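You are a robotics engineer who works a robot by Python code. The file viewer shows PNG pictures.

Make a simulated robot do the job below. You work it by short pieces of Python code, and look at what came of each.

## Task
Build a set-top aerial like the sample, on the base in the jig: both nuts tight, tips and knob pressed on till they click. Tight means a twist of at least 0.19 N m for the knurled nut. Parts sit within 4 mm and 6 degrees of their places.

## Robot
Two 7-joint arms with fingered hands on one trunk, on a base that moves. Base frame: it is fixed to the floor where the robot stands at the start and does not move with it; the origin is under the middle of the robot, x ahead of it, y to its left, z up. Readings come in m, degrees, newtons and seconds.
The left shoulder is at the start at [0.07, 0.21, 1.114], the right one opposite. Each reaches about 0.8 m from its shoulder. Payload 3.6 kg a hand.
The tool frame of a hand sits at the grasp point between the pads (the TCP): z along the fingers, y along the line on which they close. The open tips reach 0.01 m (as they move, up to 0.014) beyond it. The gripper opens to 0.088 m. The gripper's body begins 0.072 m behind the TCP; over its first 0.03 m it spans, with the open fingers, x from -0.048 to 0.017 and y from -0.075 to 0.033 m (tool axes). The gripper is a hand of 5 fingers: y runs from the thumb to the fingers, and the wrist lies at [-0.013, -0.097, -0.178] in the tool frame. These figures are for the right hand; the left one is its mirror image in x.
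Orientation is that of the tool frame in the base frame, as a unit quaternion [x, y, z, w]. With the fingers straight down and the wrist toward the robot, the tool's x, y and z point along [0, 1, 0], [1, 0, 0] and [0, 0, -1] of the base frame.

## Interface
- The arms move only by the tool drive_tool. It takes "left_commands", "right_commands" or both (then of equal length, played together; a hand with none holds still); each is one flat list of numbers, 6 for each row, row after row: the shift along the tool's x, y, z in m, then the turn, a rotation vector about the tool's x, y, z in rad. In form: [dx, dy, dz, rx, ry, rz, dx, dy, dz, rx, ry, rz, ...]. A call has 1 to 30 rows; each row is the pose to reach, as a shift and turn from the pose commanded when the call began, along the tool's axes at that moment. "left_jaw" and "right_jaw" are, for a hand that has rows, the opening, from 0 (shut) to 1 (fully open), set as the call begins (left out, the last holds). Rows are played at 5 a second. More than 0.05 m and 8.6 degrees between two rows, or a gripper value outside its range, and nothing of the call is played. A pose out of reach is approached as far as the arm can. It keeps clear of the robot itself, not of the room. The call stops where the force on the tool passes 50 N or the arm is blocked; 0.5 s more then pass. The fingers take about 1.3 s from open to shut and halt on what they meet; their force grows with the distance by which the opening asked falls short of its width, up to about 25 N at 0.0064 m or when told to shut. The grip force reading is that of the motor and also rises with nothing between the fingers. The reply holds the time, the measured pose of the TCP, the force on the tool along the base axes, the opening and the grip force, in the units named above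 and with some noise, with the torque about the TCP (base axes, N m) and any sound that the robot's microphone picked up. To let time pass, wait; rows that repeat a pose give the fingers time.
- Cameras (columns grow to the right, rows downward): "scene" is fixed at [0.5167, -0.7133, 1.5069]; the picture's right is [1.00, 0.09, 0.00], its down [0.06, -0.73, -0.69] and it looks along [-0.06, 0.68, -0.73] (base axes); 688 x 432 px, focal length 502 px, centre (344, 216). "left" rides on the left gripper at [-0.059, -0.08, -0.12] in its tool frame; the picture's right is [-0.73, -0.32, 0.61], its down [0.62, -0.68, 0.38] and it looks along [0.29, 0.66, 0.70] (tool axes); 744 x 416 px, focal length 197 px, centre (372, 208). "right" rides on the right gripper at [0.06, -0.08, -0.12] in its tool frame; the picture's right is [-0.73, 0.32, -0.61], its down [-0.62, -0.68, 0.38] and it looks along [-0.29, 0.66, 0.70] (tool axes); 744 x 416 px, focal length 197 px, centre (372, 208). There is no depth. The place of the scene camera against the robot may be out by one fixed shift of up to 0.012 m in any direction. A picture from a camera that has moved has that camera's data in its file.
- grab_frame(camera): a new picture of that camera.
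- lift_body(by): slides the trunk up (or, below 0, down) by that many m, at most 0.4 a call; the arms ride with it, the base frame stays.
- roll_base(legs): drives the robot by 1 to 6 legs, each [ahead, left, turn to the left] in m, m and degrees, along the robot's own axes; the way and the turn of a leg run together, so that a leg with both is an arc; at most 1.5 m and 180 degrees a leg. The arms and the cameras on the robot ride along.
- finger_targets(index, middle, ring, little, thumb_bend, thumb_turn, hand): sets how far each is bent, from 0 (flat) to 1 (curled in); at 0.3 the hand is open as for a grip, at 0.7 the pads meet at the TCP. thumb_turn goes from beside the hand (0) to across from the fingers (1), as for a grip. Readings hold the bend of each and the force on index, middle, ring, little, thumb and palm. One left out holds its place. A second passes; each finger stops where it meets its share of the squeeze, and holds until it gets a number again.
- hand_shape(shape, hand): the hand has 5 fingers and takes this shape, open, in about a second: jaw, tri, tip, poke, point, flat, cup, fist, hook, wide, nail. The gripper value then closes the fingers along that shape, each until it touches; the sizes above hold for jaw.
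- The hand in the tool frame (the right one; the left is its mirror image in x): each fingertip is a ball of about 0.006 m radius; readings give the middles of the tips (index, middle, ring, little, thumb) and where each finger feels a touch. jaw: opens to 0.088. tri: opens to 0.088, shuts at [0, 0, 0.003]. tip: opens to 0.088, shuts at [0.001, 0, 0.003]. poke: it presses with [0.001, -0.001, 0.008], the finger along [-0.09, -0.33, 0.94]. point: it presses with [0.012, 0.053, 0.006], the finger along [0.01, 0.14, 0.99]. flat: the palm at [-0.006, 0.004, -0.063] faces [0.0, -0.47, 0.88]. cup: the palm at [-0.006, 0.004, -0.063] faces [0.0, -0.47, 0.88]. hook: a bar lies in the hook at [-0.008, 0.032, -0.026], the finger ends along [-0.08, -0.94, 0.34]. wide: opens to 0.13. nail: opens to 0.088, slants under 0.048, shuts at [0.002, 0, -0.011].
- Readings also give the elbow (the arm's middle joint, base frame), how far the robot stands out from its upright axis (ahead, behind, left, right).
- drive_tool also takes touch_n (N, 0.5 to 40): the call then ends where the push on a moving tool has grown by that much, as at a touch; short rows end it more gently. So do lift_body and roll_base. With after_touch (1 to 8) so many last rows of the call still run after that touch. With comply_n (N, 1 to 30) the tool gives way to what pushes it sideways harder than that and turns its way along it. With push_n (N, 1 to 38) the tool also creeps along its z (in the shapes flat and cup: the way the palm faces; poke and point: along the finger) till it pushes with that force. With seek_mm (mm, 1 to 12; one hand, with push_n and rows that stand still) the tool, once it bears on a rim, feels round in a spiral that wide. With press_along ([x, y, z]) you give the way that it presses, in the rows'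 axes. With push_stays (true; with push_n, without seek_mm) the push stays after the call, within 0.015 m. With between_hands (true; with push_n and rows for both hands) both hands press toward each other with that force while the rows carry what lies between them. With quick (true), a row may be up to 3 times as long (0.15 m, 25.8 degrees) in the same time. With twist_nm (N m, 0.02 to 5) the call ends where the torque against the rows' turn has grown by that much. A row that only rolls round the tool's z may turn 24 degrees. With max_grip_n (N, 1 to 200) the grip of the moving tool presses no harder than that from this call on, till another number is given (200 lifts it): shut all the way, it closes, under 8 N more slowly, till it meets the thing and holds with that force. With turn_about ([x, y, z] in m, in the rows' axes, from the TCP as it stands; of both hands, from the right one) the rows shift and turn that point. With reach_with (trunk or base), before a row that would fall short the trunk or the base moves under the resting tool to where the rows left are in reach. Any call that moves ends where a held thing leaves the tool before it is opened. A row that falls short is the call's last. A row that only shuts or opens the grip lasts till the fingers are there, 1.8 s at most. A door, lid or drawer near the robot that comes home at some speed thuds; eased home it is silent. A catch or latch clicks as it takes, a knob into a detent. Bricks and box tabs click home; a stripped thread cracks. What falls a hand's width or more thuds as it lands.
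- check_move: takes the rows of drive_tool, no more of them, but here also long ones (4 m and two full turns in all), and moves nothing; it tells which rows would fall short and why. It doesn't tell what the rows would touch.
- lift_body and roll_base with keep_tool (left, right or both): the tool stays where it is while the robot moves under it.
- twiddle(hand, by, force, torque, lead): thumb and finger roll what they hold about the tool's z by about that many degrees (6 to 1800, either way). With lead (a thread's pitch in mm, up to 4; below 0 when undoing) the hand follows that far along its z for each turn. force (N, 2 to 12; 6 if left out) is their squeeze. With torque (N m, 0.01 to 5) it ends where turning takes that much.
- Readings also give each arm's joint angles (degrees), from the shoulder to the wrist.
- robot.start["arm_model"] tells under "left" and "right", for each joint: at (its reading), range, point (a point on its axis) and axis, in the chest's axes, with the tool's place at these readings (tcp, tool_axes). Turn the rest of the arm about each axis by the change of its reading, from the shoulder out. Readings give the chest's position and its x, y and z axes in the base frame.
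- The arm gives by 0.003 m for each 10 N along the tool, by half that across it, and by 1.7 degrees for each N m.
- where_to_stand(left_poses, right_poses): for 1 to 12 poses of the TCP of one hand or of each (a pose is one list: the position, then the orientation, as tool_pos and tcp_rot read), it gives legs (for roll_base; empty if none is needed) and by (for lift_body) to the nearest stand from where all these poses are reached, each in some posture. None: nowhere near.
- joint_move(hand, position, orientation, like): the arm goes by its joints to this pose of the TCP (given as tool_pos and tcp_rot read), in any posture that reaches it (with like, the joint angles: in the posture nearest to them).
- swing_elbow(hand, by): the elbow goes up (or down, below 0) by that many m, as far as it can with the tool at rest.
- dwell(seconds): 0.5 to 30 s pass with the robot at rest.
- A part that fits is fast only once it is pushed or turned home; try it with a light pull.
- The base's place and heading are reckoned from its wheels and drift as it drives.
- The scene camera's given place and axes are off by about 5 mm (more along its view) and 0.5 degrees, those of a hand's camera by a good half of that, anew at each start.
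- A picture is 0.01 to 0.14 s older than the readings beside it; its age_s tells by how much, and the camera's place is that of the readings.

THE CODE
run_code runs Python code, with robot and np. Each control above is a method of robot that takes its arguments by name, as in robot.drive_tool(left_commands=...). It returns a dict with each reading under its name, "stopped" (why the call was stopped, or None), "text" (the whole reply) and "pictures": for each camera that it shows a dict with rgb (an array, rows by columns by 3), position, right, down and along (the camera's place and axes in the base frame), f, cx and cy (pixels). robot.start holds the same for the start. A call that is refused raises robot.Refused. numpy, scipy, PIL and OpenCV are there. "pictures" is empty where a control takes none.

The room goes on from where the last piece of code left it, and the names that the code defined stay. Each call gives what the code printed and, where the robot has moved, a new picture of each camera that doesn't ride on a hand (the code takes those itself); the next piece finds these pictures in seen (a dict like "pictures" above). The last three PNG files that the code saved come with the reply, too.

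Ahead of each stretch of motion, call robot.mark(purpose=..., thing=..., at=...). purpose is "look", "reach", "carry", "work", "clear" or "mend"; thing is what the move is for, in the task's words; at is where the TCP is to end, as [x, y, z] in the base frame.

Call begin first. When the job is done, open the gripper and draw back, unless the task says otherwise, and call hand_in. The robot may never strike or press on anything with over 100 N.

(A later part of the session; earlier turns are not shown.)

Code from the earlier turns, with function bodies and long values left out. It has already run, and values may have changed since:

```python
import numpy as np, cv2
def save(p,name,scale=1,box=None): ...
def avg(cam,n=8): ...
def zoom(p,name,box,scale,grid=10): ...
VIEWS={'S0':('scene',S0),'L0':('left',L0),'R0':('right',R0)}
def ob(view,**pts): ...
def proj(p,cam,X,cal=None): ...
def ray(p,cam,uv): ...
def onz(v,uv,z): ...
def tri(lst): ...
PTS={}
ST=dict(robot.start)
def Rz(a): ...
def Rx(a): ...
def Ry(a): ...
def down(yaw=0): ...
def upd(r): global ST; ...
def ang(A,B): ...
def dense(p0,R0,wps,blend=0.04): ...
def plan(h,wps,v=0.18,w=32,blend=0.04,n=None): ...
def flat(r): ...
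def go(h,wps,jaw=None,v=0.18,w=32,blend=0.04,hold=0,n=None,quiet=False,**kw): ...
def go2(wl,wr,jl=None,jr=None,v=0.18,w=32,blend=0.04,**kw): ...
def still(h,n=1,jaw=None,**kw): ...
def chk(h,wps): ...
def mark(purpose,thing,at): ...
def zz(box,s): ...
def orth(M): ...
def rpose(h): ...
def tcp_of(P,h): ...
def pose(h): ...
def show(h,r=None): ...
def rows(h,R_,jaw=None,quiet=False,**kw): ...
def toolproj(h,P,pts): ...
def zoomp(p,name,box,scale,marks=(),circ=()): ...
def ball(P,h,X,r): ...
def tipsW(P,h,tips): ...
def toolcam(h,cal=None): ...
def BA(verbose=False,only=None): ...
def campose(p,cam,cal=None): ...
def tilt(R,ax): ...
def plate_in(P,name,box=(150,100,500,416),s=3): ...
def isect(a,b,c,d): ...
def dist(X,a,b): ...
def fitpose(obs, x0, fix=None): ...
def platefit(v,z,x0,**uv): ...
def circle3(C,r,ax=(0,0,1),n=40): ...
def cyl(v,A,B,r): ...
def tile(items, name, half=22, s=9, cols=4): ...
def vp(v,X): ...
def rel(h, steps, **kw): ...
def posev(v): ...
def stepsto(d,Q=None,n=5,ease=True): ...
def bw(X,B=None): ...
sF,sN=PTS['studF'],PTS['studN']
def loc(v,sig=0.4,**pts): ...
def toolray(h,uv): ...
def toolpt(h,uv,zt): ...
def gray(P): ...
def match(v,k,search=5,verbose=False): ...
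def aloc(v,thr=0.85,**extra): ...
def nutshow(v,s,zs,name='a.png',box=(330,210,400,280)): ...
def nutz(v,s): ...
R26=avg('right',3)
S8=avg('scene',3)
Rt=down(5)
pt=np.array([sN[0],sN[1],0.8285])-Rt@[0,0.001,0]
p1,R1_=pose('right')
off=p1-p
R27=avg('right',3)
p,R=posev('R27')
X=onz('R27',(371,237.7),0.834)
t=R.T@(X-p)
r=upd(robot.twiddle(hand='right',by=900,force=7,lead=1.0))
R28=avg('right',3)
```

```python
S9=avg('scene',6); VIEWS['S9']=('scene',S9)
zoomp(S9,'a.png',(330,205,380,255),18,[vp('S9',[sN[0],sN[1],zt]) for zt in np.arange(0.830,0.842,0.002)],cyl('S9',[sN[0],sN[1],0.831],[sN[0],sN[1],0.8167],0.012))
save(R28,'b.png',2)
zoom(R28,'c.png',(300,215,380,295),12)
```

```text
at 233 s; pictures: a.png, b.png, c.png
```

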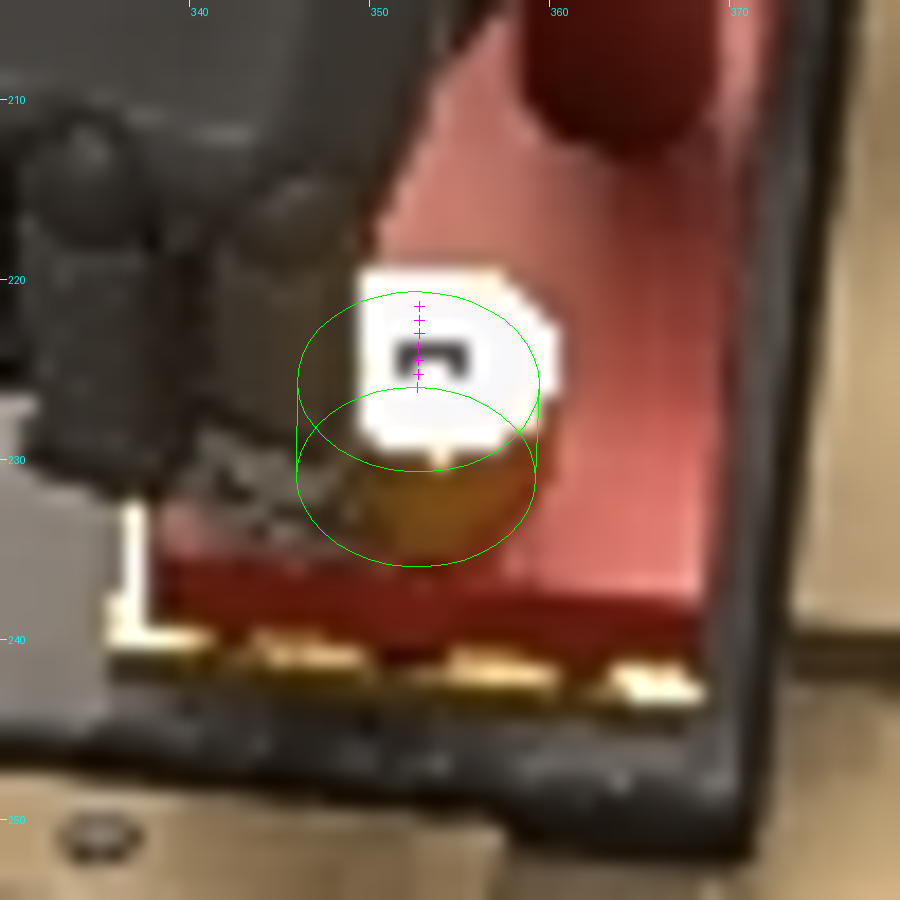

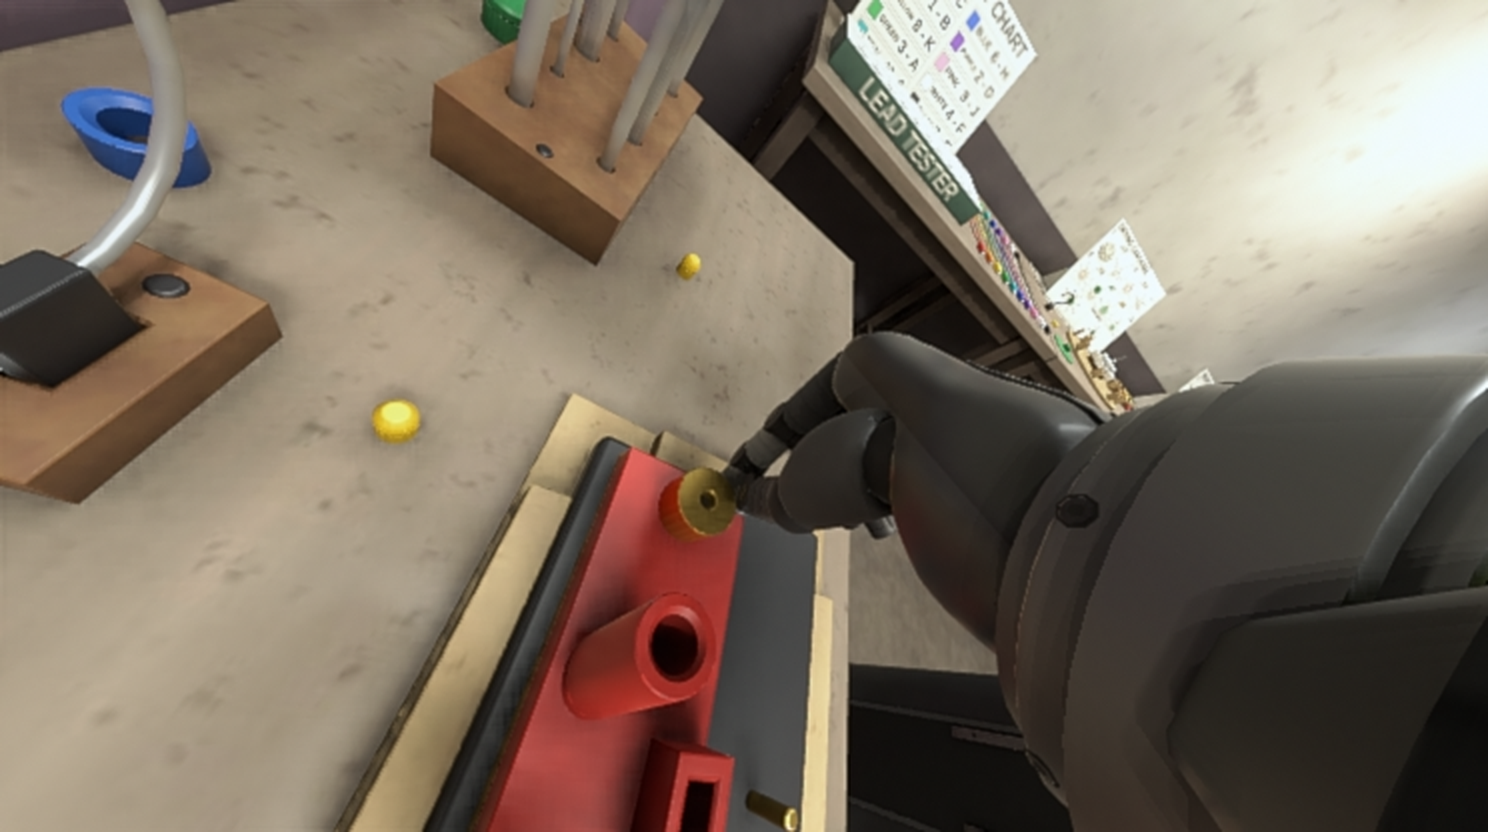

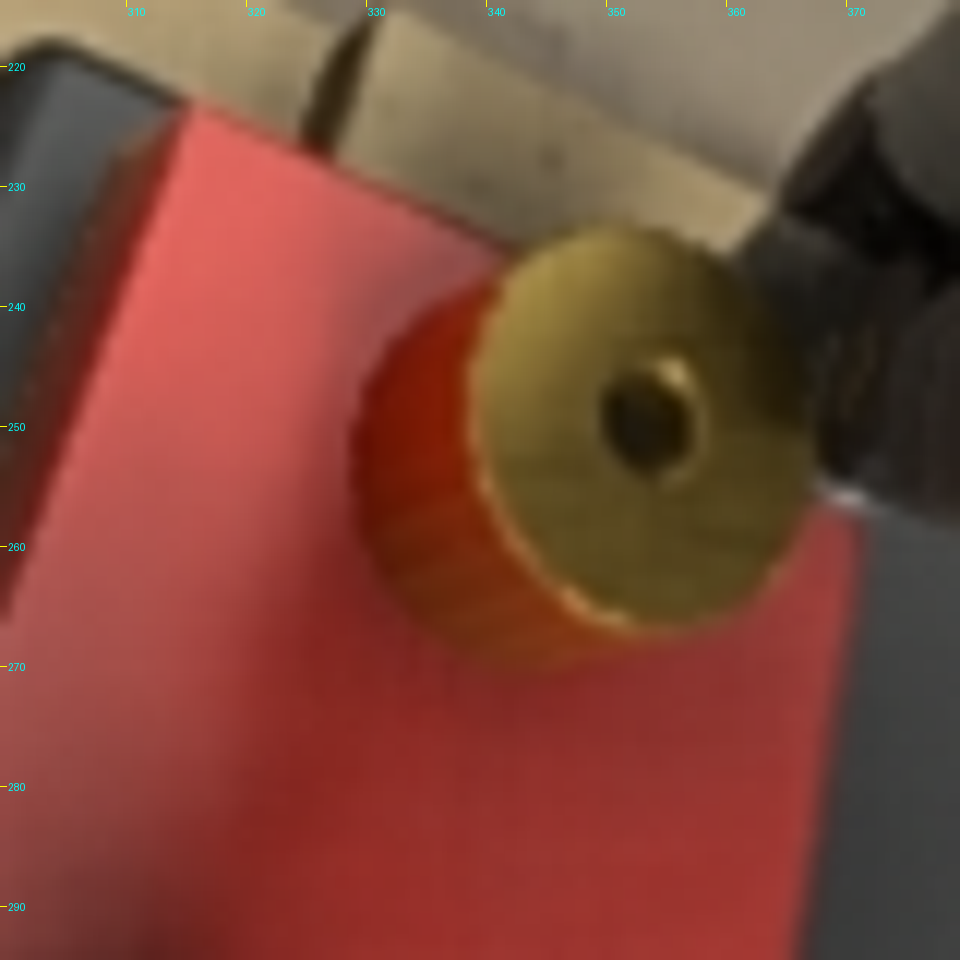

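```python
aloc('R28',lscr=(166/2,286/2),rb0=(597/2,265/2),bNR=(574/2,394/2))
zc=zz((300,215),12); zs=zz((330,205),18)
print('nut',tri([('R28',zc(648,425)),('S9',zs(434,361))]),tri([('R27',(371,237.7)),('S9',zs(434,361))]),tri([('R27',(371,237.7)),('R28',zc(648,425))]))
print('c1',tri([('R28',zc(194,100)),('S9',zs(699,600))]))
print('spin',onz('R28',(790/2,820/2),0.8218),PTS['spin'])
print('nutL',PTS['nutL'],'sample nut',PTS['snut'])
z=zz((195,10),5)
print('sample bracket corner',tri([('L1',z(1036,566)),('S1',(390+441/8,876/8))]),tri([('L4',(250+368/3,60+36/3)),('S1',(390+441/8,876/8))]))
```

```text
{'rs1': 0.93}
loc R28 dv [-1.  -0.7 -1.9] [ 0.04 -0.04  0.08] res [ 0.2 -0.4  0.1 -0.   0.2 -0.1 -1.   0.5] tcp [ 0.4684 -0.1227  0.8297]
nut [ 0.4813 -0.1121  0.833 ] [ 0.4812 -0.1125  0.8334] [ 0.4813 -0.1124  0.833 ]
c1 [ 0.5092 -0.1276  0.8176]
spin [ 0.4224 -0.0255  0.8218] [ 0.4196 -0.0256  0.8218]
nutL [0.4252 0.2516 0.7946] sample nut [0.6748 0.1788 0.9131]
sample bracket corner [0.6466 0.1646 0.8975] [0.6467 0.1651 0.8978]
at 233 s; pictures: none, as the robot has not moved
```

```python
nN=np.array([0.4813,-0.1123,0.833])
Rt=down(12); pt=np.array([nN[0],nN[1],0.8295])-Rt@[0,0.001,0]
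mark('mend','knurled nut on the near stud',pt)
p,R=pose('right')
go('right',[(p+[0,0,0.02],R)],n=2,quiet=True)
go('right',[((0.478,-0.116,0.852),down(-60)),(pt+[0,0,0.02],Rt),(pt+[0,0,0.012],Rt)],jaw=0.036/0.088,w=36)
R29=avg('right',3); VIEWS['R29']=('right',R29); aloc('R29'); nutshow('R29',nN,[0.833])
```

```text
right t 238.6 p [ 0.4804 -0.113   0.8414] rd-p [-0.3  0.7  0.8] yaw,rx,ry [12.4  -0.36  0.2 ] F [0.8, 0.2, -0.2] T [-0.04, 0.0, 0.0] open 0.0371 grip 0.1 [0.1, 0.1, 0.0, 0.0, 0.0, 0.0] q [106.7, 40.0, -127.6, 123.5, 42.8, -54.3, 91.8]
  > right joints allow a turn about the tool's z of: [130.0, -40.0]
{'scrN': 0.95, 'scrF': 0.94, 'lscr2': 0.92, 'dial': 0.98}
loc R29 dv [ 0.4  0.2 -0.3] [-0.01 -0.   -0.01] res [ 0.1  0.1 -0.1 -0.  -0.2 -0.1  0.3  0.1] tcp [ 0.4803 -0.1134  0.8418]
at 239 s; pictures: scene, a.png
```

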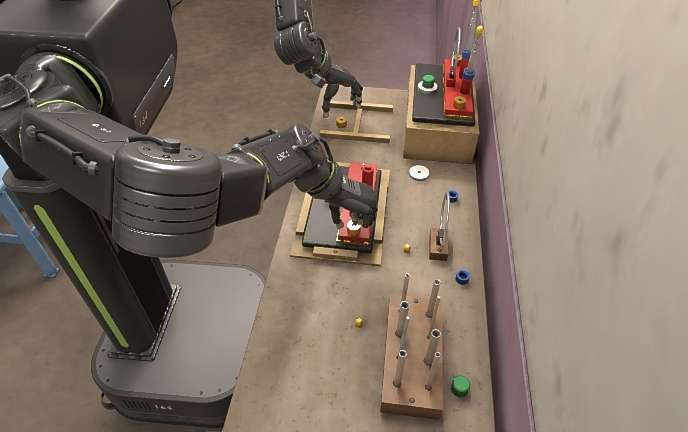

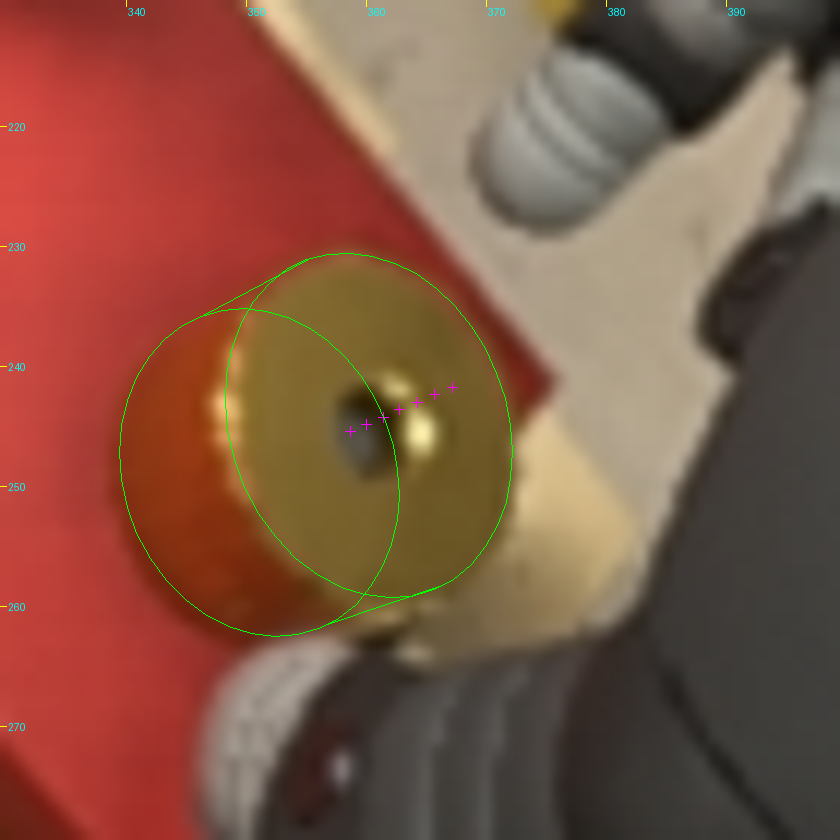

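```python
mark('work','knurled nut on the near stud',pt)
rows('right',[[0,0,0.007,0,0,0],[0,0,0.0128,0,0,0]],quiet=True)
still('right',5,jaw=0,max_grip_n=22); print(ST['right_fingertips'])
def turn(h,deg,step=2.5,**kw):
    n=int(np.ceil(abs(deg)/step)); return rows(h,[[0,0,0,0,0,np.radians(deg)*(i+1)/n] for i in range(n)],**kw)
r=turn('right',45,2.0,twist_nm=0.23,turn_about=[0,0.001,0]); print(ST['right_fingertips'],ST.get('right_touch'))
R30=avg('right',3); VIEWS['R30']=('right',R30); aloc('R30'); nutshow('R30',nN,[0.833])
```

```text
right t 241.7 p [ 0.4796 -0.1143  0.8283] rd-p [ 1.8 -0.4  1.8] yaw,rx,ry [12.1  -0.35  0.02] F [2.2, -6.5, 1.0] T [0.05, -0.07, -0.1] open 0.01 grip 22.7 [17.5, 0.0, 0.0, 0.0, 18.6, 0.1] q [101.1, 41.4, -124.1, 122.5, 39.8, -56.3, 90.5]
  > right joints allow a turn about the tool's z of: [130.0, -40.0]
[[0.0021, 0.0103, 0.0027], [-0.0072, -0.0024, -0.0457], [-0.0209, -0.0056, -0.0528], [-0.0302, -0.007, -0.0567], [-0.0061, -0.0097, 0.0008]]
right t 246.7 p [ 0.4852 -0.113   0.8276] rd-p [1.1 0.7 2.3] yaw,rx,ry [-32.44  -0.22  -0.09] F [19.2, -2.6, 1.3] T [-0.02, -0.07, 0.07] open 0.0033 grip 21.8 [17.8, 0.0, 0.0, 0.0, 0.0, 0.0] q [109.5, 20.6, -131.7, 116.4, 60.0, -75.4, 135.8]
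  > right joints allow a turn about the tool's z of: [80.0, -80.0]
[[0.0018, 0.004, 0.0017], [-0.0063, 0.0004, -0.0488], [-0.0208, -0.0048, -0.0556], [-0.0311, -0.0032, -0.0587], [-0.0035, 0.0113, -0.0064]] [[-0.001, 0.0056, 0.0052], None, None, None, None]
{'lscr': 0.94, 'lscr2': 0.93}
loc R30 dv [-1.5 -2.3 -0.8] [ 0.09 -0.06 -0.01] res [-0.2 -0.2 -0.  -0.1] tcp [ 0.4874 -0.1108  0.8281]
at 247 s; pictures: scene, a.png
```

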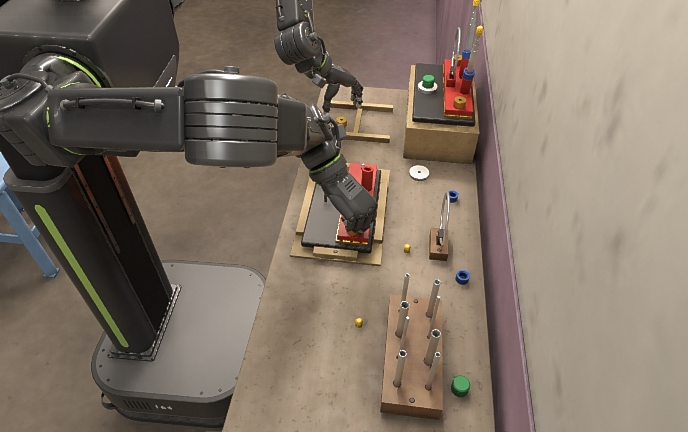

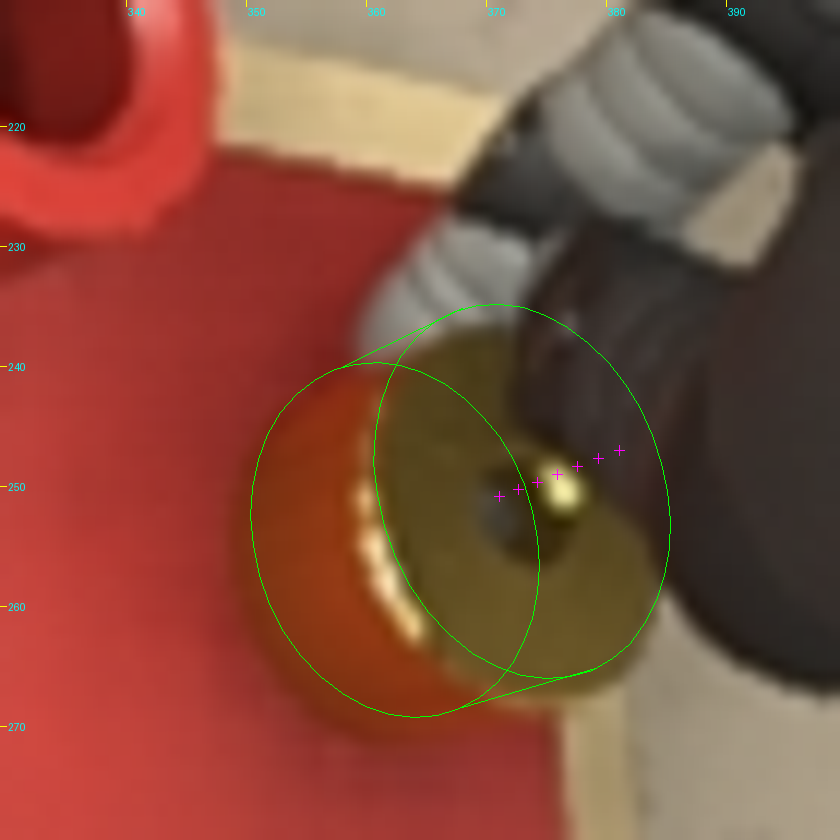

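```python
mark('mend','knurled nut on the near stud',pt)
still('right',3,jaw=0.04/0.088,max_grip_n=200)
r=upd(robot.hand_shape(shape='tri',hand='right')); show('right',r)
p,R=pose('right')
Rt=down(8); pt=np.array([nN[0],nN[1],0.829])-Rt@[0,0.0005,0]
go('right',[(pt,Rt)],jaw=0.036/0.088,w=30); print(ST['right_fingertips'])
R31=avg('right',3); VIEWS['R31']=('right',R31); aloc('R31'); nutshow('R31',nN,[0.833])
```

```text
right t 253.5 p [ 0.4954 -0.1187  0.8338] rd-p [-0.4  1.   0.3] yaw,rx,ry [-32.57  -0.31  -0.63] F [21.6, -15.3, 12.7] T [0.03, 0.08, 0.02] open 0.0327 grip 0.1 [0.0, 0.0, 0.0, 0.0, 28.2, 0.1] q [110.0, 21.2, -131.7, 115.3, 60.2, -75.0, 134.3]
  > right joints allow a turn about the tool's z of: [80.0, -80.0]
right t 254.6 p [ 0.4959 -0.1164  0.8362] rd-p [-0.6 -0.1 -0.3] yaw,rx,ry [-32.6   -0.39  -0.78] F [22.1, -12.1, 15.5] T [-0.02, 0.08, 0.09] open 0.0464 grip 0.1 [0.0, 0.0, 0.0, 0.1, 29.7, 0.1] q [110.0, 21.1, -131.6, 115.3, 60.2, -75.0, 134.2]
right t 257.8 p [ 0.464  -0.1027  0.8282] rd-p [ 1.6  0.  -0.3] yaw,rx,ry [ 8.19  0.35 -0.23] F [4.2, 0.6, 17.0] T [0.08, -0.44, 0.02] open 0.0397 grip 0.1 [6.9, 12.2, 0.0, 0.0, 0.0, 0.1] q [103.6, 37.9, -126.8, 125.6, 38.8, -60.0, 100.4]
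  > right joints allow a turn about the tool's z of: [120.0, -40.0]
[[0.0066, 0.0245, 0.0031], [-0.0073, 0.0247, 0.0028], [-0.0212, -0.0055, -0.0462], [-0.0314, -0.0067, -0.0524], [0.0012, -0.0262, 0.0022]]
{'scrF': 0.96, 'lscr2': 0.97, 'dial': 0.99}
loc R31 dv [ 0.6 -0.2  0.7] [-0.06  0.01  0.07] res [ 0.1 -0.2 -0.2  0.2  0.1  0.1] tcp [ 0.4648 -0.1032  0.8281]
at 258 s; pictures: scene, a.png
```

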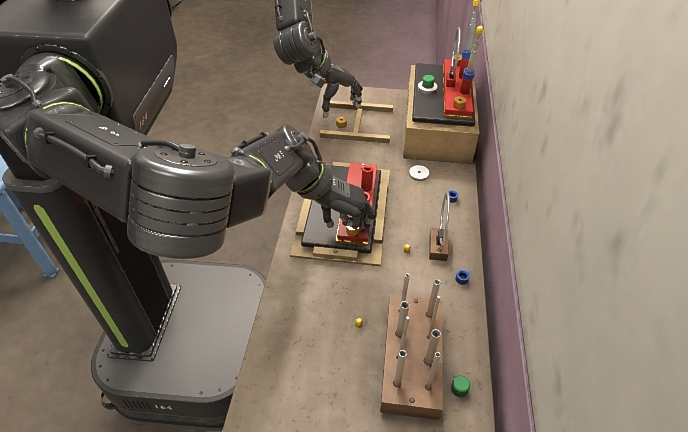

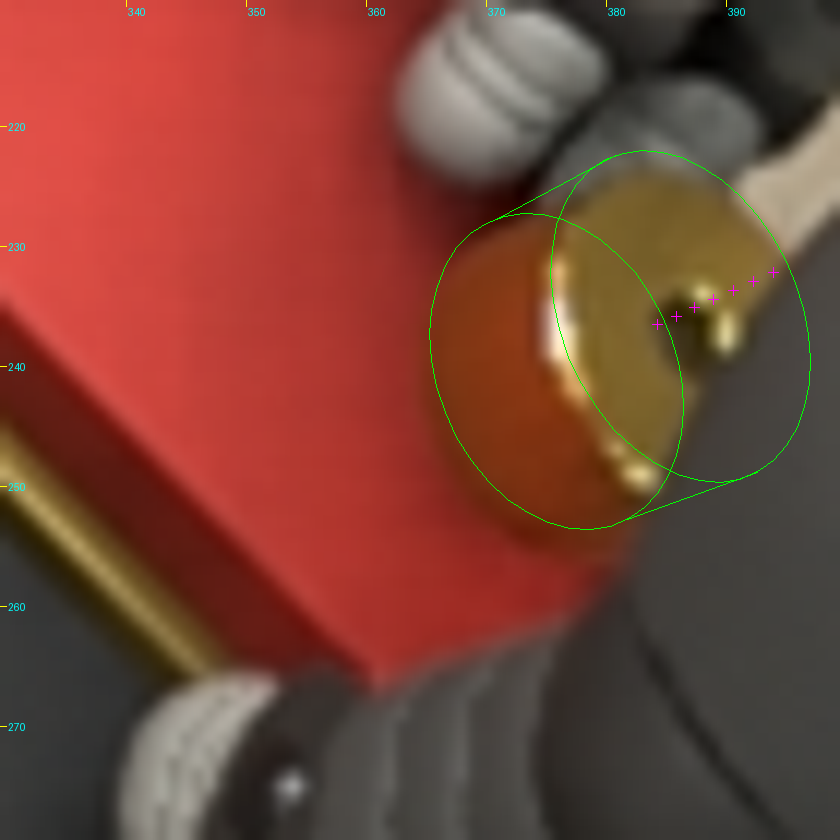

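```python
rel('right',[((0.001,0,0.008),),((0.005,-0.002,0.018),),((0.011,-0.007,0.022),),((0.015,-0.0095,0.022),)])
R32=avg('right',3); VIEWS['R32']=('right',R32); aloc('R32'); nutshow('R32',nN,[0.833])
zoomp(R32,'b.png',(60,30,440,330),3,[vp('R32',PTS[k]) for k in ('spin','studF')])
```

```text
right t 259.1 p [ 0.4777 -0.1151  0.8428] rd-p [ 1.  -0.2  0.1] yaw,rx,ry [8.   0.29 0.84] F [0.1, 0.8, 0.0] T [0.04, 0.01, 0.01] open 0.0356 grip 0.1 [0.0, 0.1, 0.0, 0.1, 0.1, 0.1] q [106.4, 40.0, -126.4, 124.0, 44.1, -57.5, 95.1]
  > right joints allow a turn about the tool's z of: [120.0, -40.0]
{'scrN': 0.94, 'scrF': 0.96, 'lscr2': 0.95, 'dial': 0.98}
loc R32 dv [-0.1 -0.   0.7] [-0.01  0.02  0.02] res [-0.1 -0.1 -0.   0.   0.1  0.   0.   0. ] tcp [ 0.4782 -0.1152  0.8423]
at 259 s; pictures: scene, a.png, b.png
```

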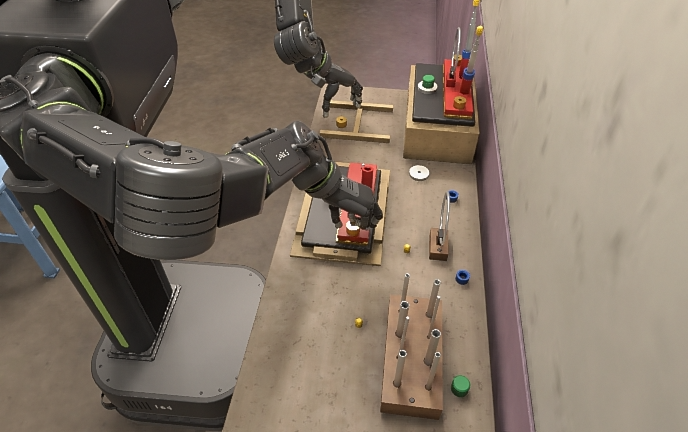

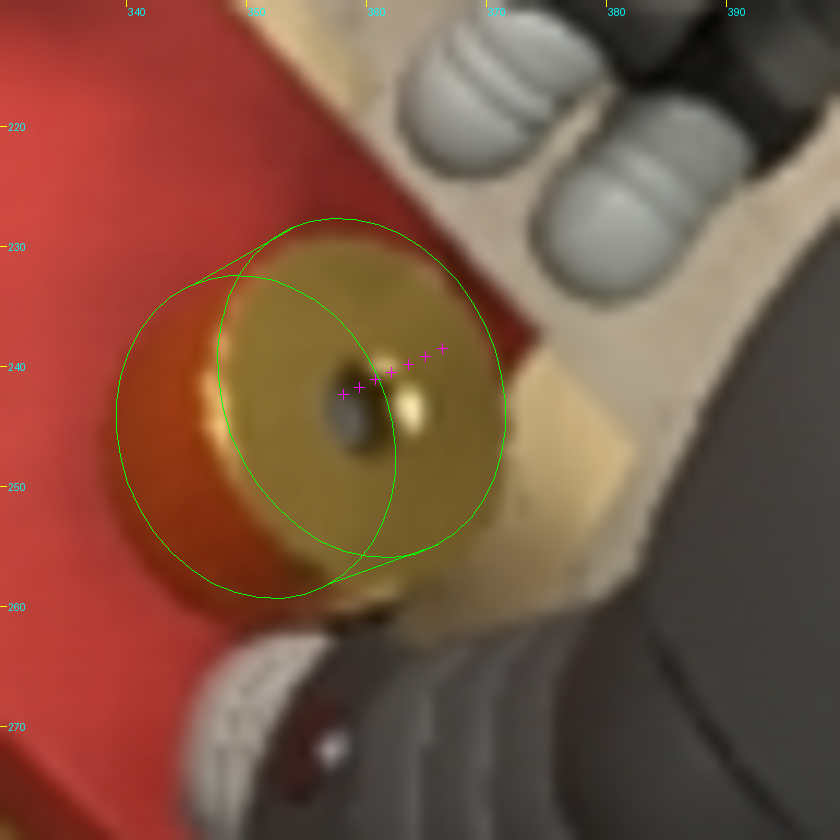

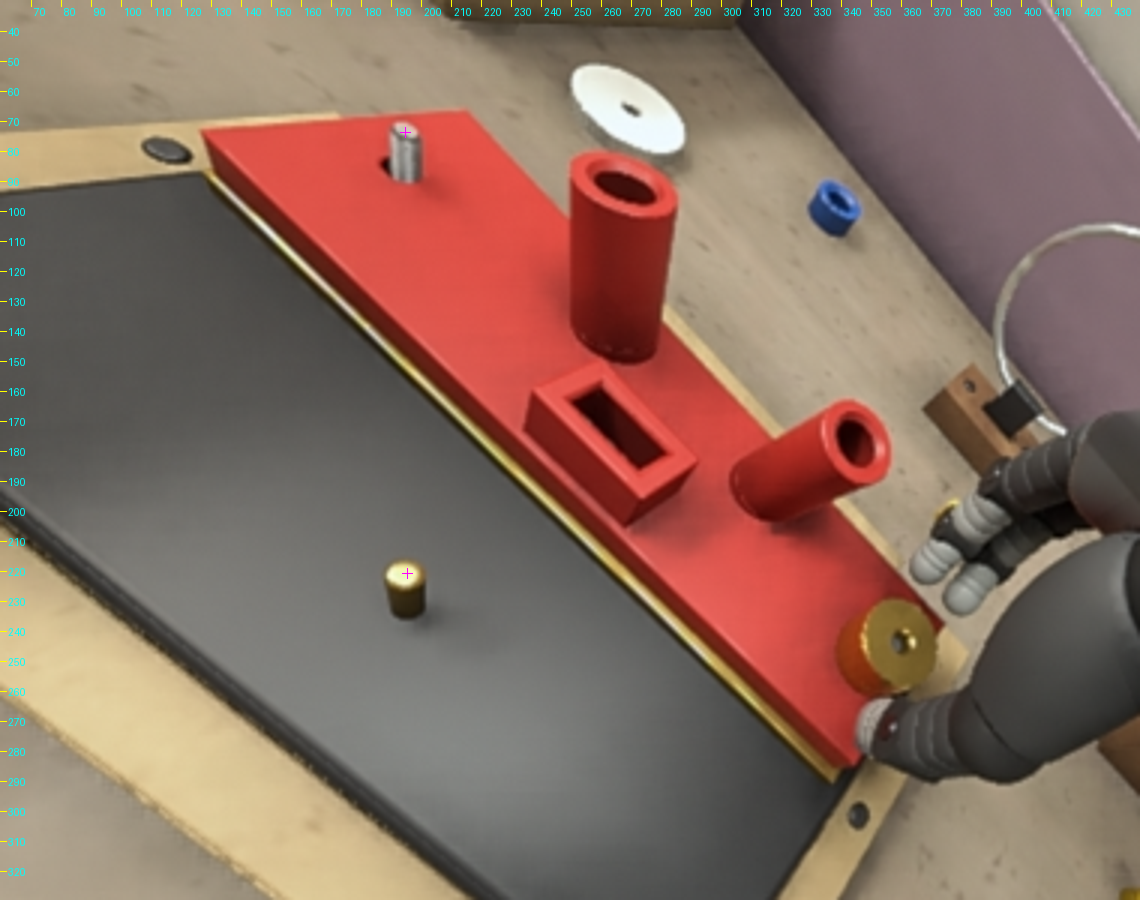

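```python
p,R=posev('R32'); X=onz('R32',(359.9,243.6),0.8328); print(X)
Rt=down(8); pt=np.array([X[0],X[1],0.829])-Rt@[0,0.002,0]
mark('work','knurled nut on the near stud',pt)
d=pt-p; Q=Rt@R.T
rel('right',[(d*[1,1,0.3],Q),(d*[1,1,0.75],Q),(d,Q)])
still('right',5,jaw=0,max_grip_n=12); print(ST['right_fingertips'],ST.get('right_touch'))
R33=avg('right',3); VIEWS['R33']=('right',R33); aloc('R33'); nutshow('R33',X,[0.833])
```

```text
[ 0.4798 -0.1126  0.8328]
right t 260.3 p [ 0.4767 -0.1128  0.8304] rd-p [1.9 1.  0.8] yaw,rx,ry [7.89 0.17 0.07] F [-0.2, -1.1, -0.5] T [-0.05, 0.01, 0.01] open 0.0357 grip 0.1 [0.1, 0.1, 0.0, 0.0, 0.0, 0.0] q [103.9, 39.3, -126.4, 123.5, 40.5, -58.1, 97.1]
  > right joints allow a turn about the tool's z of: [120.0, -40.0]
right t 262.6 p [ 0.4765 -0.1131  0.8302] rd-p [1.9 1.1 0.7] yaw,rx,ry [7.91 0.18 0.05] F [-0.4, 0.2, -0.2] T [0.02, 0.01, -0.01] open 0.0187 grip 10.5 [4.9, 3.1, 0.0, 0.1, 8.4, 0.0] q [103.8, 39.4, -126.4, 123.5, 40.5, -58.1, 97.1]
  > right joints allow a turn about the tool's z of: [120.0, -40.0]
[[0.007, 0.0136, 0.0027], [-0.0083, 0.0133, 0.0036], [-0.0206, -0.0052, -0.0531], [-0.0299, -0.0059, -0.0569], [0.0003, -0.0155, 0.0022]] [[0.0066, 0.0111, 0.0032], [-0.0055, 0.0094, 0.0029], None, None, [0.0011, -0.0123, 0.0015]]
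{'scrN': 0.93, 'scrF': 0.94, 'lscr2': 0.96, 'dial': 0.99}
loc R33 dv [ 0.  -1.   1.4] [-0.01  0.    0.03] res [-0.  -0.1  0.  -0.1 -0.3 -0.   0.2  0.2] tcp [ 0.478  -0.1127  0.8296]
at 263 s; pictures: scene, a.png
```

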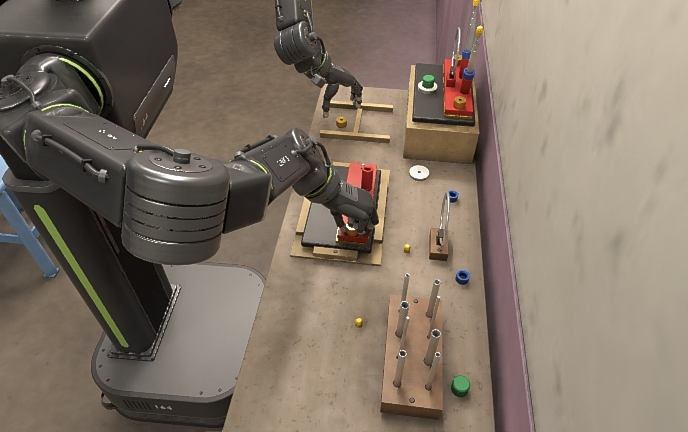

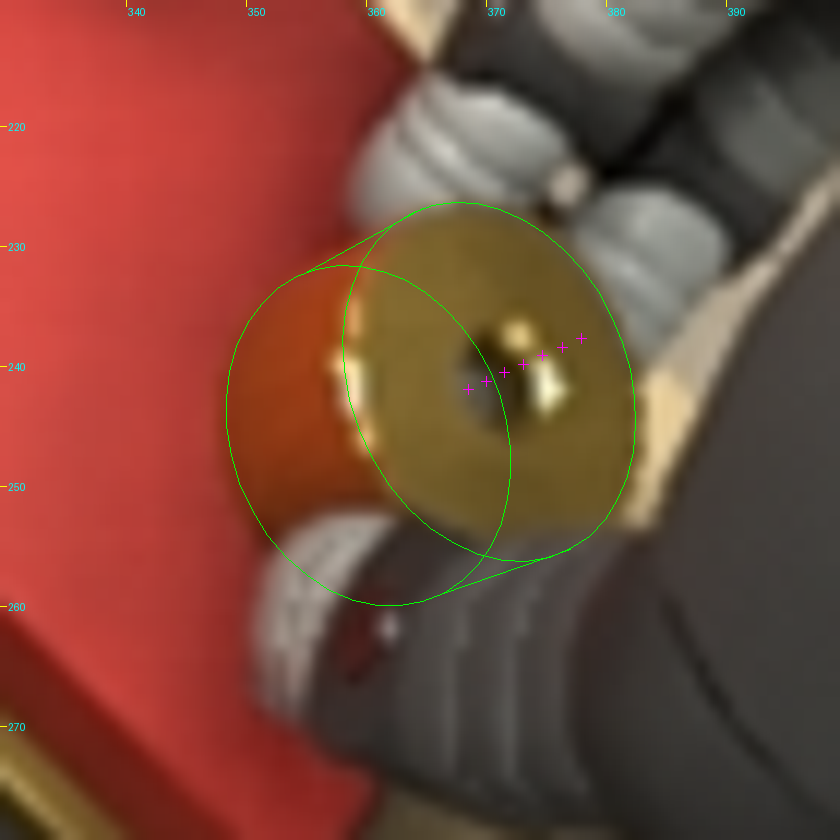

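```python
r=turn('right',16,1.6,twist_nm=0.24,turn_about=[0.001,-0.0005,0]); print(ST['right_fingertips'],ST.get('right_touch'))
```

```text
right t 265.2 p [ 0.4778 -0.112   0.8288] rd-p [ 0.3 -0.   1.9] yaw,rx,ry [-7.9   0.02  0.29] F [0.0, -1.1, -0.4] T [0.04, -0.04, 0.05] open 0.0187 grip 11.7 [6.9, 4.7, 0.1, 0.0, 11.1, 0.0] q [101.5, 35.0, -123.5, 122.5, 43.9, -70.6, 110.7]
  > right joints allow a turn about the tool's z of: [100.0, -60.0]
[[0.007, 0.0136, 0.0027], [-0.0083, 0.0133, 0.0036], [-0.0213, -0.0048, -0.0552], [-0.0315, -0.0051, -0.0587], [-0.0005, -0.016, 0.0017]] [[0.0059, 0.0112, 0.0037], [-0.006, 0.0102, 0.0031], None, None, [-0.0005, -0.0127, 0.0019]]
at 265 s; pictures: scene
```

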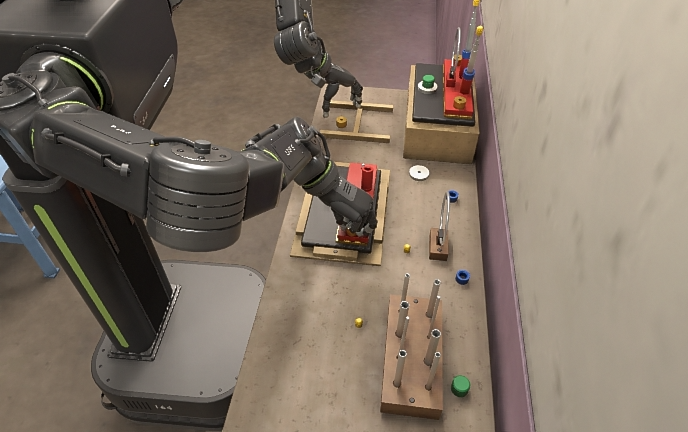

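```python
r=turn('right',36,2.4,twist_nm=0.2,turn_about=[0.0005,-0.0005,0]); print(ST['right_fingertips'],ST.get('right_touch'))
R34=avg('right',3); VIEWS['R34']=('right',R34); zoom(R34,'a.png',(330,200,410,280),10)
```

```text
right t 268.6 p [ 0.4763 -0.1119  0.8293] rd-p [0.7 0.7 0.8] yaw,rx,ry [-43.76   0.06   0.2 ] F [0.1, -2.1, -0.4] T [-0.01, 0.0, 0.12] open 0.0179 grip 12.2 [7.8, 5.3, 0.0, 0.1, 12.1, 0.0] q [112.9, 14.2, -135.5, 113.9, 70.3, -74.3, 145.5]
  > right joints allow a turn about the tool's z of: [70.0, -90.0]
[[0.007, 0.0136, 0.0027], [-0.0074, 0.0136, 0.0028], [-0.0213, -0.0048, -0.0552], [-0.0315, -0.0051, -0.0587], [-0.0008, -0.0157, 0.0019]] [[0.0061, 0.0114, 0.0027], [-0.0057, 0.0115, 0.0035], None, None, [-0.0001, -0.0108, 0.0025]]
at 269 s; pictures: scene, a.png
```

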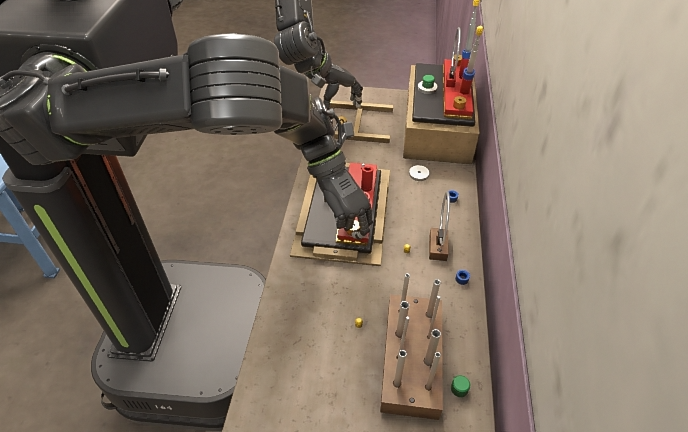

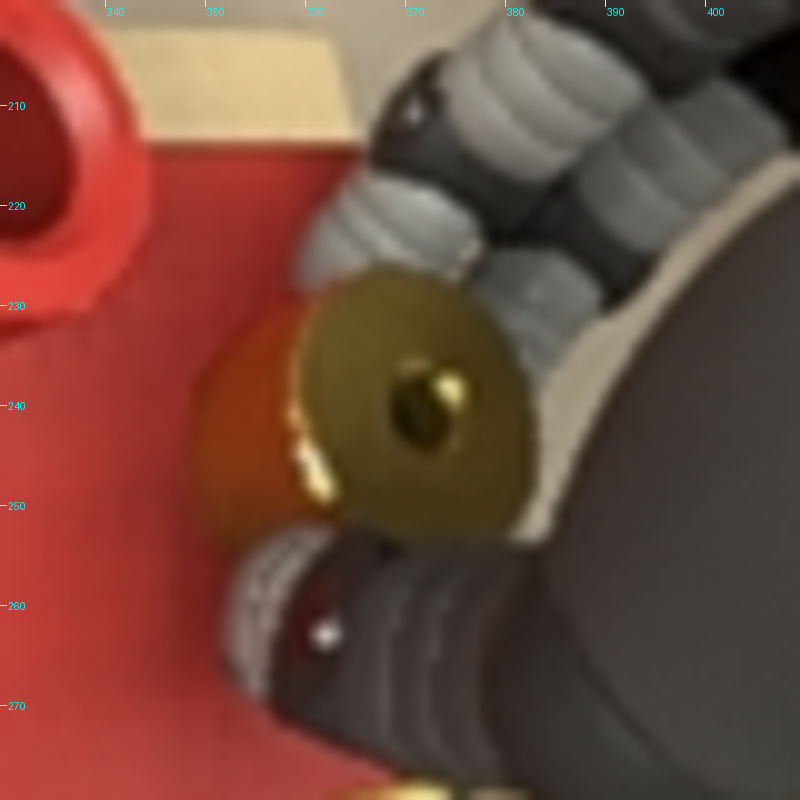

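```python
AB=[0.0005,-0.0005,0]
still('right',2,jaw=0.031/0.088)
turn('right',-54,7,turn_about=AB)
still('right',4,jaw=0,max_grip_n=14); print(ST['right_fingertips'])
r=turn('right',30,2.0,twist_nm=0.24,turn_about=AB); print(ST['right_fingertips'],ST.get('right_touch'))
```

```text
right t 270.0 p [ 0.4775 -0.1118  0.8299] rd-p [-0.3  0.6  0.1] yaw,rx,ry [-43.89   0.06   0.29] F [0.2, -0.9, 0.4] T [-0.05, -0.04, 0.01] open 0.0304 grip 0.1 [0.1, 0.1, 0.1, 0.0, 0.0, 0.1] q [112.9, 14.2, -135.5, 113.8, 70.3, -74.3, 145.5]
  > right joints allow a turn about the tool's z of: [70.0, -90.0]
right t 272.1 p [ 0.4774 -0.1115  0.8304] rd-p [ 1.1 -0.1  0.9] yaw,rx,ry [ 9.97 -0.17  0.3 ] F [0.2, -0.2, 0.1] T [-0.01, 0.0, 0.04] open 0.0303 grip 0.0 [0.0, 0.0, 0.0, 0.1, 0.0, 0.0] q [106.6, 37.9, -129.6, 123.2, 41.0, -55.1, 97.2]
  > right joints allow a turn about the tool's z of: [120.0, -40.0]
right t 273.8 p [ 0.4777 -0.1117  0.8303] rd-p [ 1.2 -0.1  0.9] yaw,rx,ry [ 9.84 -0.13  0.22] F [1.0, -0.2, -0.4] T [-0.01, -0.11, -0.04] open 0.0094 grip 9.3 [6.2, 7.5, 0.0, 0.0, 9.4, 0.0] q [106.6, 37.9, -129.6, 123.2, 40.8, -55.2, 97.4]
  > right joints allow a turn about the tool's z of: [120.0, -40.0]
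[[0.0074, 0.0088, 0.0037], [-0.0065, 0.0118, 0.0045], [-0.0202, -0.0059, -0.0508], [-0.0301, -0.0076, -0.0562], [-0.0012, -0.0131, 0.0029]]
right t 277.6 p [ 0.4774 -0.1092  0.8302] rd-p [ 0.8 -0.5  1.6] yaw,rx,ry [-19.87   0.1   -0.03] F [1.2, 1.5, 3.3] T [0.09, -0.09, 0.09] open 0.0028 grip 13.6 [11.4, 9.5, 0.0, 0.0, 15.4, 0.0] q [104.1, 28.6, -126.3, 120.3, 49.8, -75.3, 123.6]
  > right joints allow a turn about the tool's z of: [90.0, -70.0]
[[0.0081, 0.0065, 0.0043], [-0.0083, 0.0118, 0.0046], [-0.0212, -0.0032, -0.0547], [-0.0297, -0.0053, -0.0587], [-0.0059, -0.0114, 0.0022]] [[0.0072, 0.0075, 0.0087], [-0.0076, 0.0114, 0.0058], None, None, [-0.0058, -0.0107, 0.0022]]
at 278 s; pictures: scene
```

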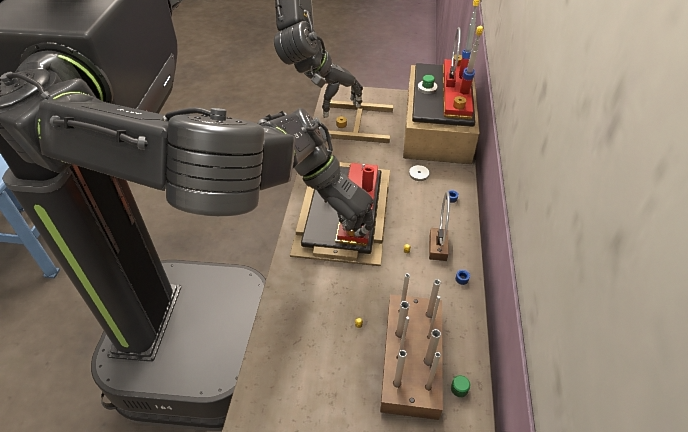

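```python
R35=avg('right',3); VIEWS['R35']=('right',R35); aloc('R35'); zoom(R35,'a.png',(330,200,410,280),10)
still('right',2,jaw=0.031/0.088); print(ST['right_fingertips'])
R36=avg('right',3); VIEWS['R36']=('right',R36); aloc('R36'); nutshow('R36',X,[0.8325],'b.png')
```

```text
{'scrN': 0.94, 'lscr': 0.94, 'lscr2': 0.93, 'dial': 0.98}
loc R35 dv [ 0.5 -1.   0.7] [ 0.01 -0.02 -0.05] res [ 0.6 -0.  -0.5  0.  -0.5  0.   0.2 -0.1] tcp [ 0.4787 -0.1095  0.8303]
right t 279.9 p [ 0.4776 -0.1105  0.8302] rd-p [ 0.7 -0.3  1.4] yaw,rx,ry [-19.76   0.08  -0.01] F [0.5, 0.0, -0.5] T [0.01, -0.01, 0.01] open 0.032 grip 0.0 [0.1, 0.0, 0.0, 0.0, 0.0, 0.0] q [104.1, 28.7, -126.3, 120.4, 49.7, -75.4, 123.5]
  > right joints allow a turn about the tool's z of: [90.0, -70.0]
[[0.0066, 0.0224, 0.0031], [-0.0075, 0.021, 0.0031], [-0.0202, -0.0064, -0.0474], [-0.0313, -0.0066, -0.052], [-0.0012, -0.0215, 0.0025]]
{'lscr': 0.94, 'lscr2': 0.96, 'dial': 0.98}
loc R36 dv [ 0.2 -1.   0.7] [0.01 0.02 0.04] res [ 0.  -0.1 -0.2  0.1  0.2 -0.1] tcp [ 0.4789 -0.1107  0.8302]
at 280 s; pictures: scene, a.png, b.png
```

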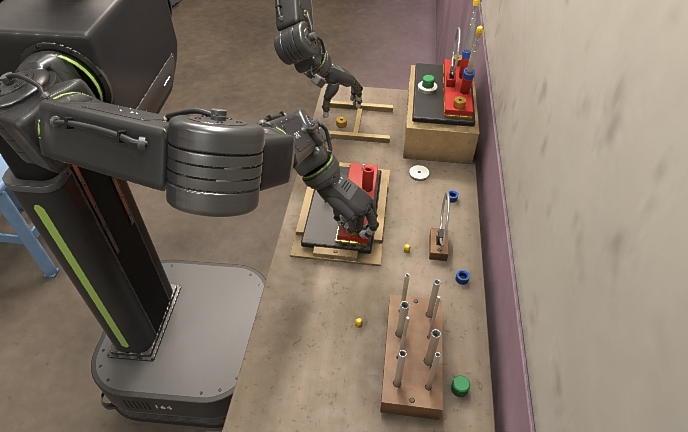

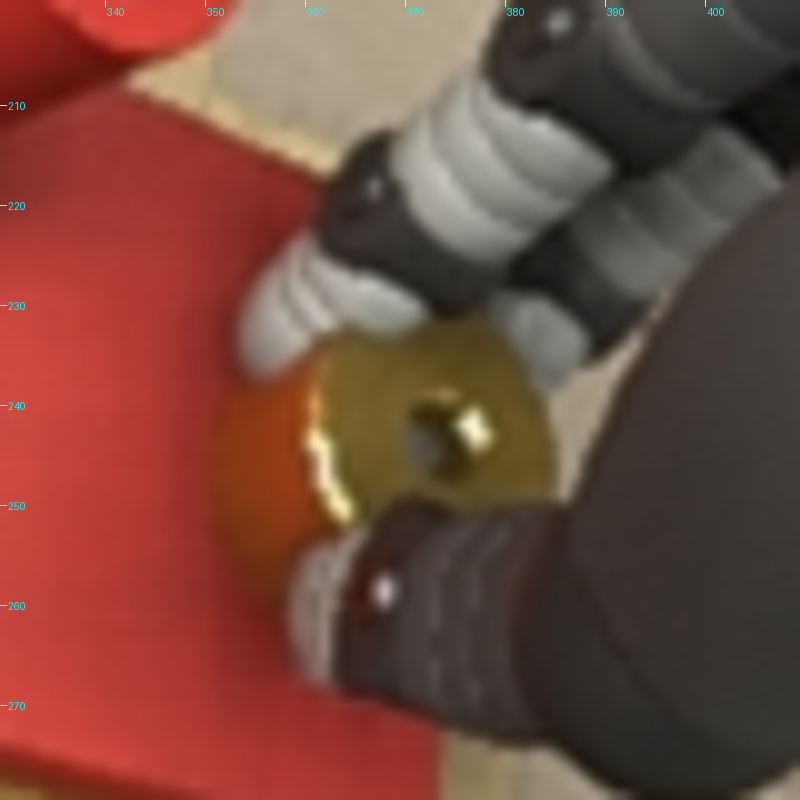

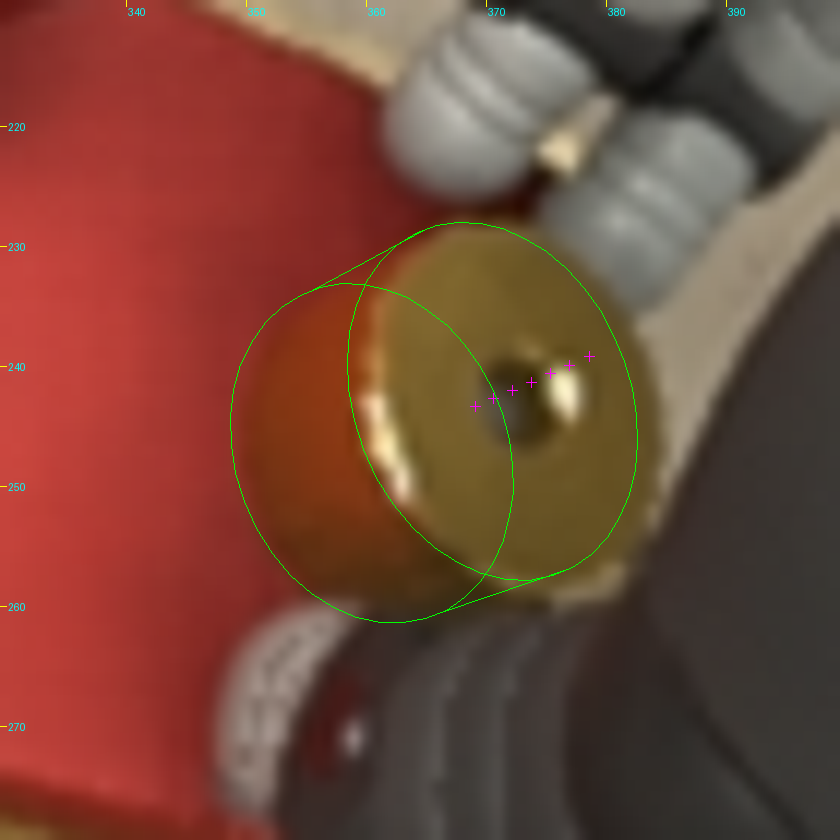

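```python
p,R=posev('R36'); X=onz('R36',(373,243),0.8328); print(X,R.T@(X-p))
Rt=down(10); pt=np.array([X[0],X[1],0.8272])-Rt@[-0.0004,0.0015,0]
d=pt-p; Q=Rt@R.T
rel('right',stepsto(d,Q,5,False))
still('right',6,jaw=0,max_grip_n=7); print(ST['right_fingertips'],ST.get('right_touch'))
still('right',3,jaw=0,max_grip_n=12); print(ST['right_fingertips'],ST.get('right_touch'))
```

```text
[ 0.4801 -0.1138  0.8328] [-0.0025  0.0022 -0.0026]
right t 281.4 p [ 0.4775 -0.1146  0.8288] rd-p [-0.6  0.9  0.3] yaw,rx,ry [ 9.67 -0.26 -0.12] F [1.3, 0.4, 6.1] T [0.04, 0.03, 0.01] open 0.0322 grip 0.1 [0.0, 0.0, 0.0, 0.0, 0.0, 0.1] q [102.4, 40.4, -125.8, 123.4, 39.3, -57.6, 94.8]
  > right joints allow a turn about the tool's z of: [120.0, -40.0]
right t 283.3 p [ 0.4762 -0.1146  0.8296] rd-p [1.3 0.6 0.6] yaw,rx,ry [ 9.46 -0.28 -0.08] F [0.0, 2.5, 3.8] T [-0.08, 0.13, 0.02] open 0.0127 grip 7.2 [3.5, 4.3, 0.1, 0.0, 4.6, 0.0] q [102.4, 40.2, -125.8, 123.3, 39.5, -57.7, 94.9]
  > right joints allow a turn about the tool's z of: [120.0, -40.0]
[[0.0082, 0.0123, 0.0031], [-0.0076, 0.0132, 0.0036], [-0.0209, -0.0047, -0.0486], [-0.0307, -0.0061, -0.0527], [0.0011, -0.0115, 0.0018]] [[0.0067, 0.0099, 0.0032], [-0.0058, 0.0119, 0.0093], None, None, [0.0008, -0.0103, 0.0022]]
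right t 284.4 p [ 0.4754 -0.1155  0.8293] rd-p [0.6 0.6 1.1] yaw,rx,ry [ 9.38 -0.41 -0.19] F [-3.2, -2.2, 11.7] T [-0.06, -0.28, -0.02] open 0.0104 grip 12.2 [0.1, 0.0, 0.1, 0.0, 0.1, 0.0] q [102.5, 40.4, -125.8, 123.5, 39.2, -57.9, 95.0]
  > right joints allow a turn about the tool's z of: [120.0, -40.0]
[[0.0092, 0.0121, 0.0034], [-0.0088, 0.0114, 0.003], [-0.0206, -0.0049, -0.0534], [-0.0302, -0.0054, -0.0586], [0.0013, -0.0106, 0.0023]] [[0.0067, 0.0099, 0.0032], [-0.0058, 0.0119, 0.0093], None, None, [0.0008, -0.0103, 0.0022]]
at 285 s; pictures: scene
```

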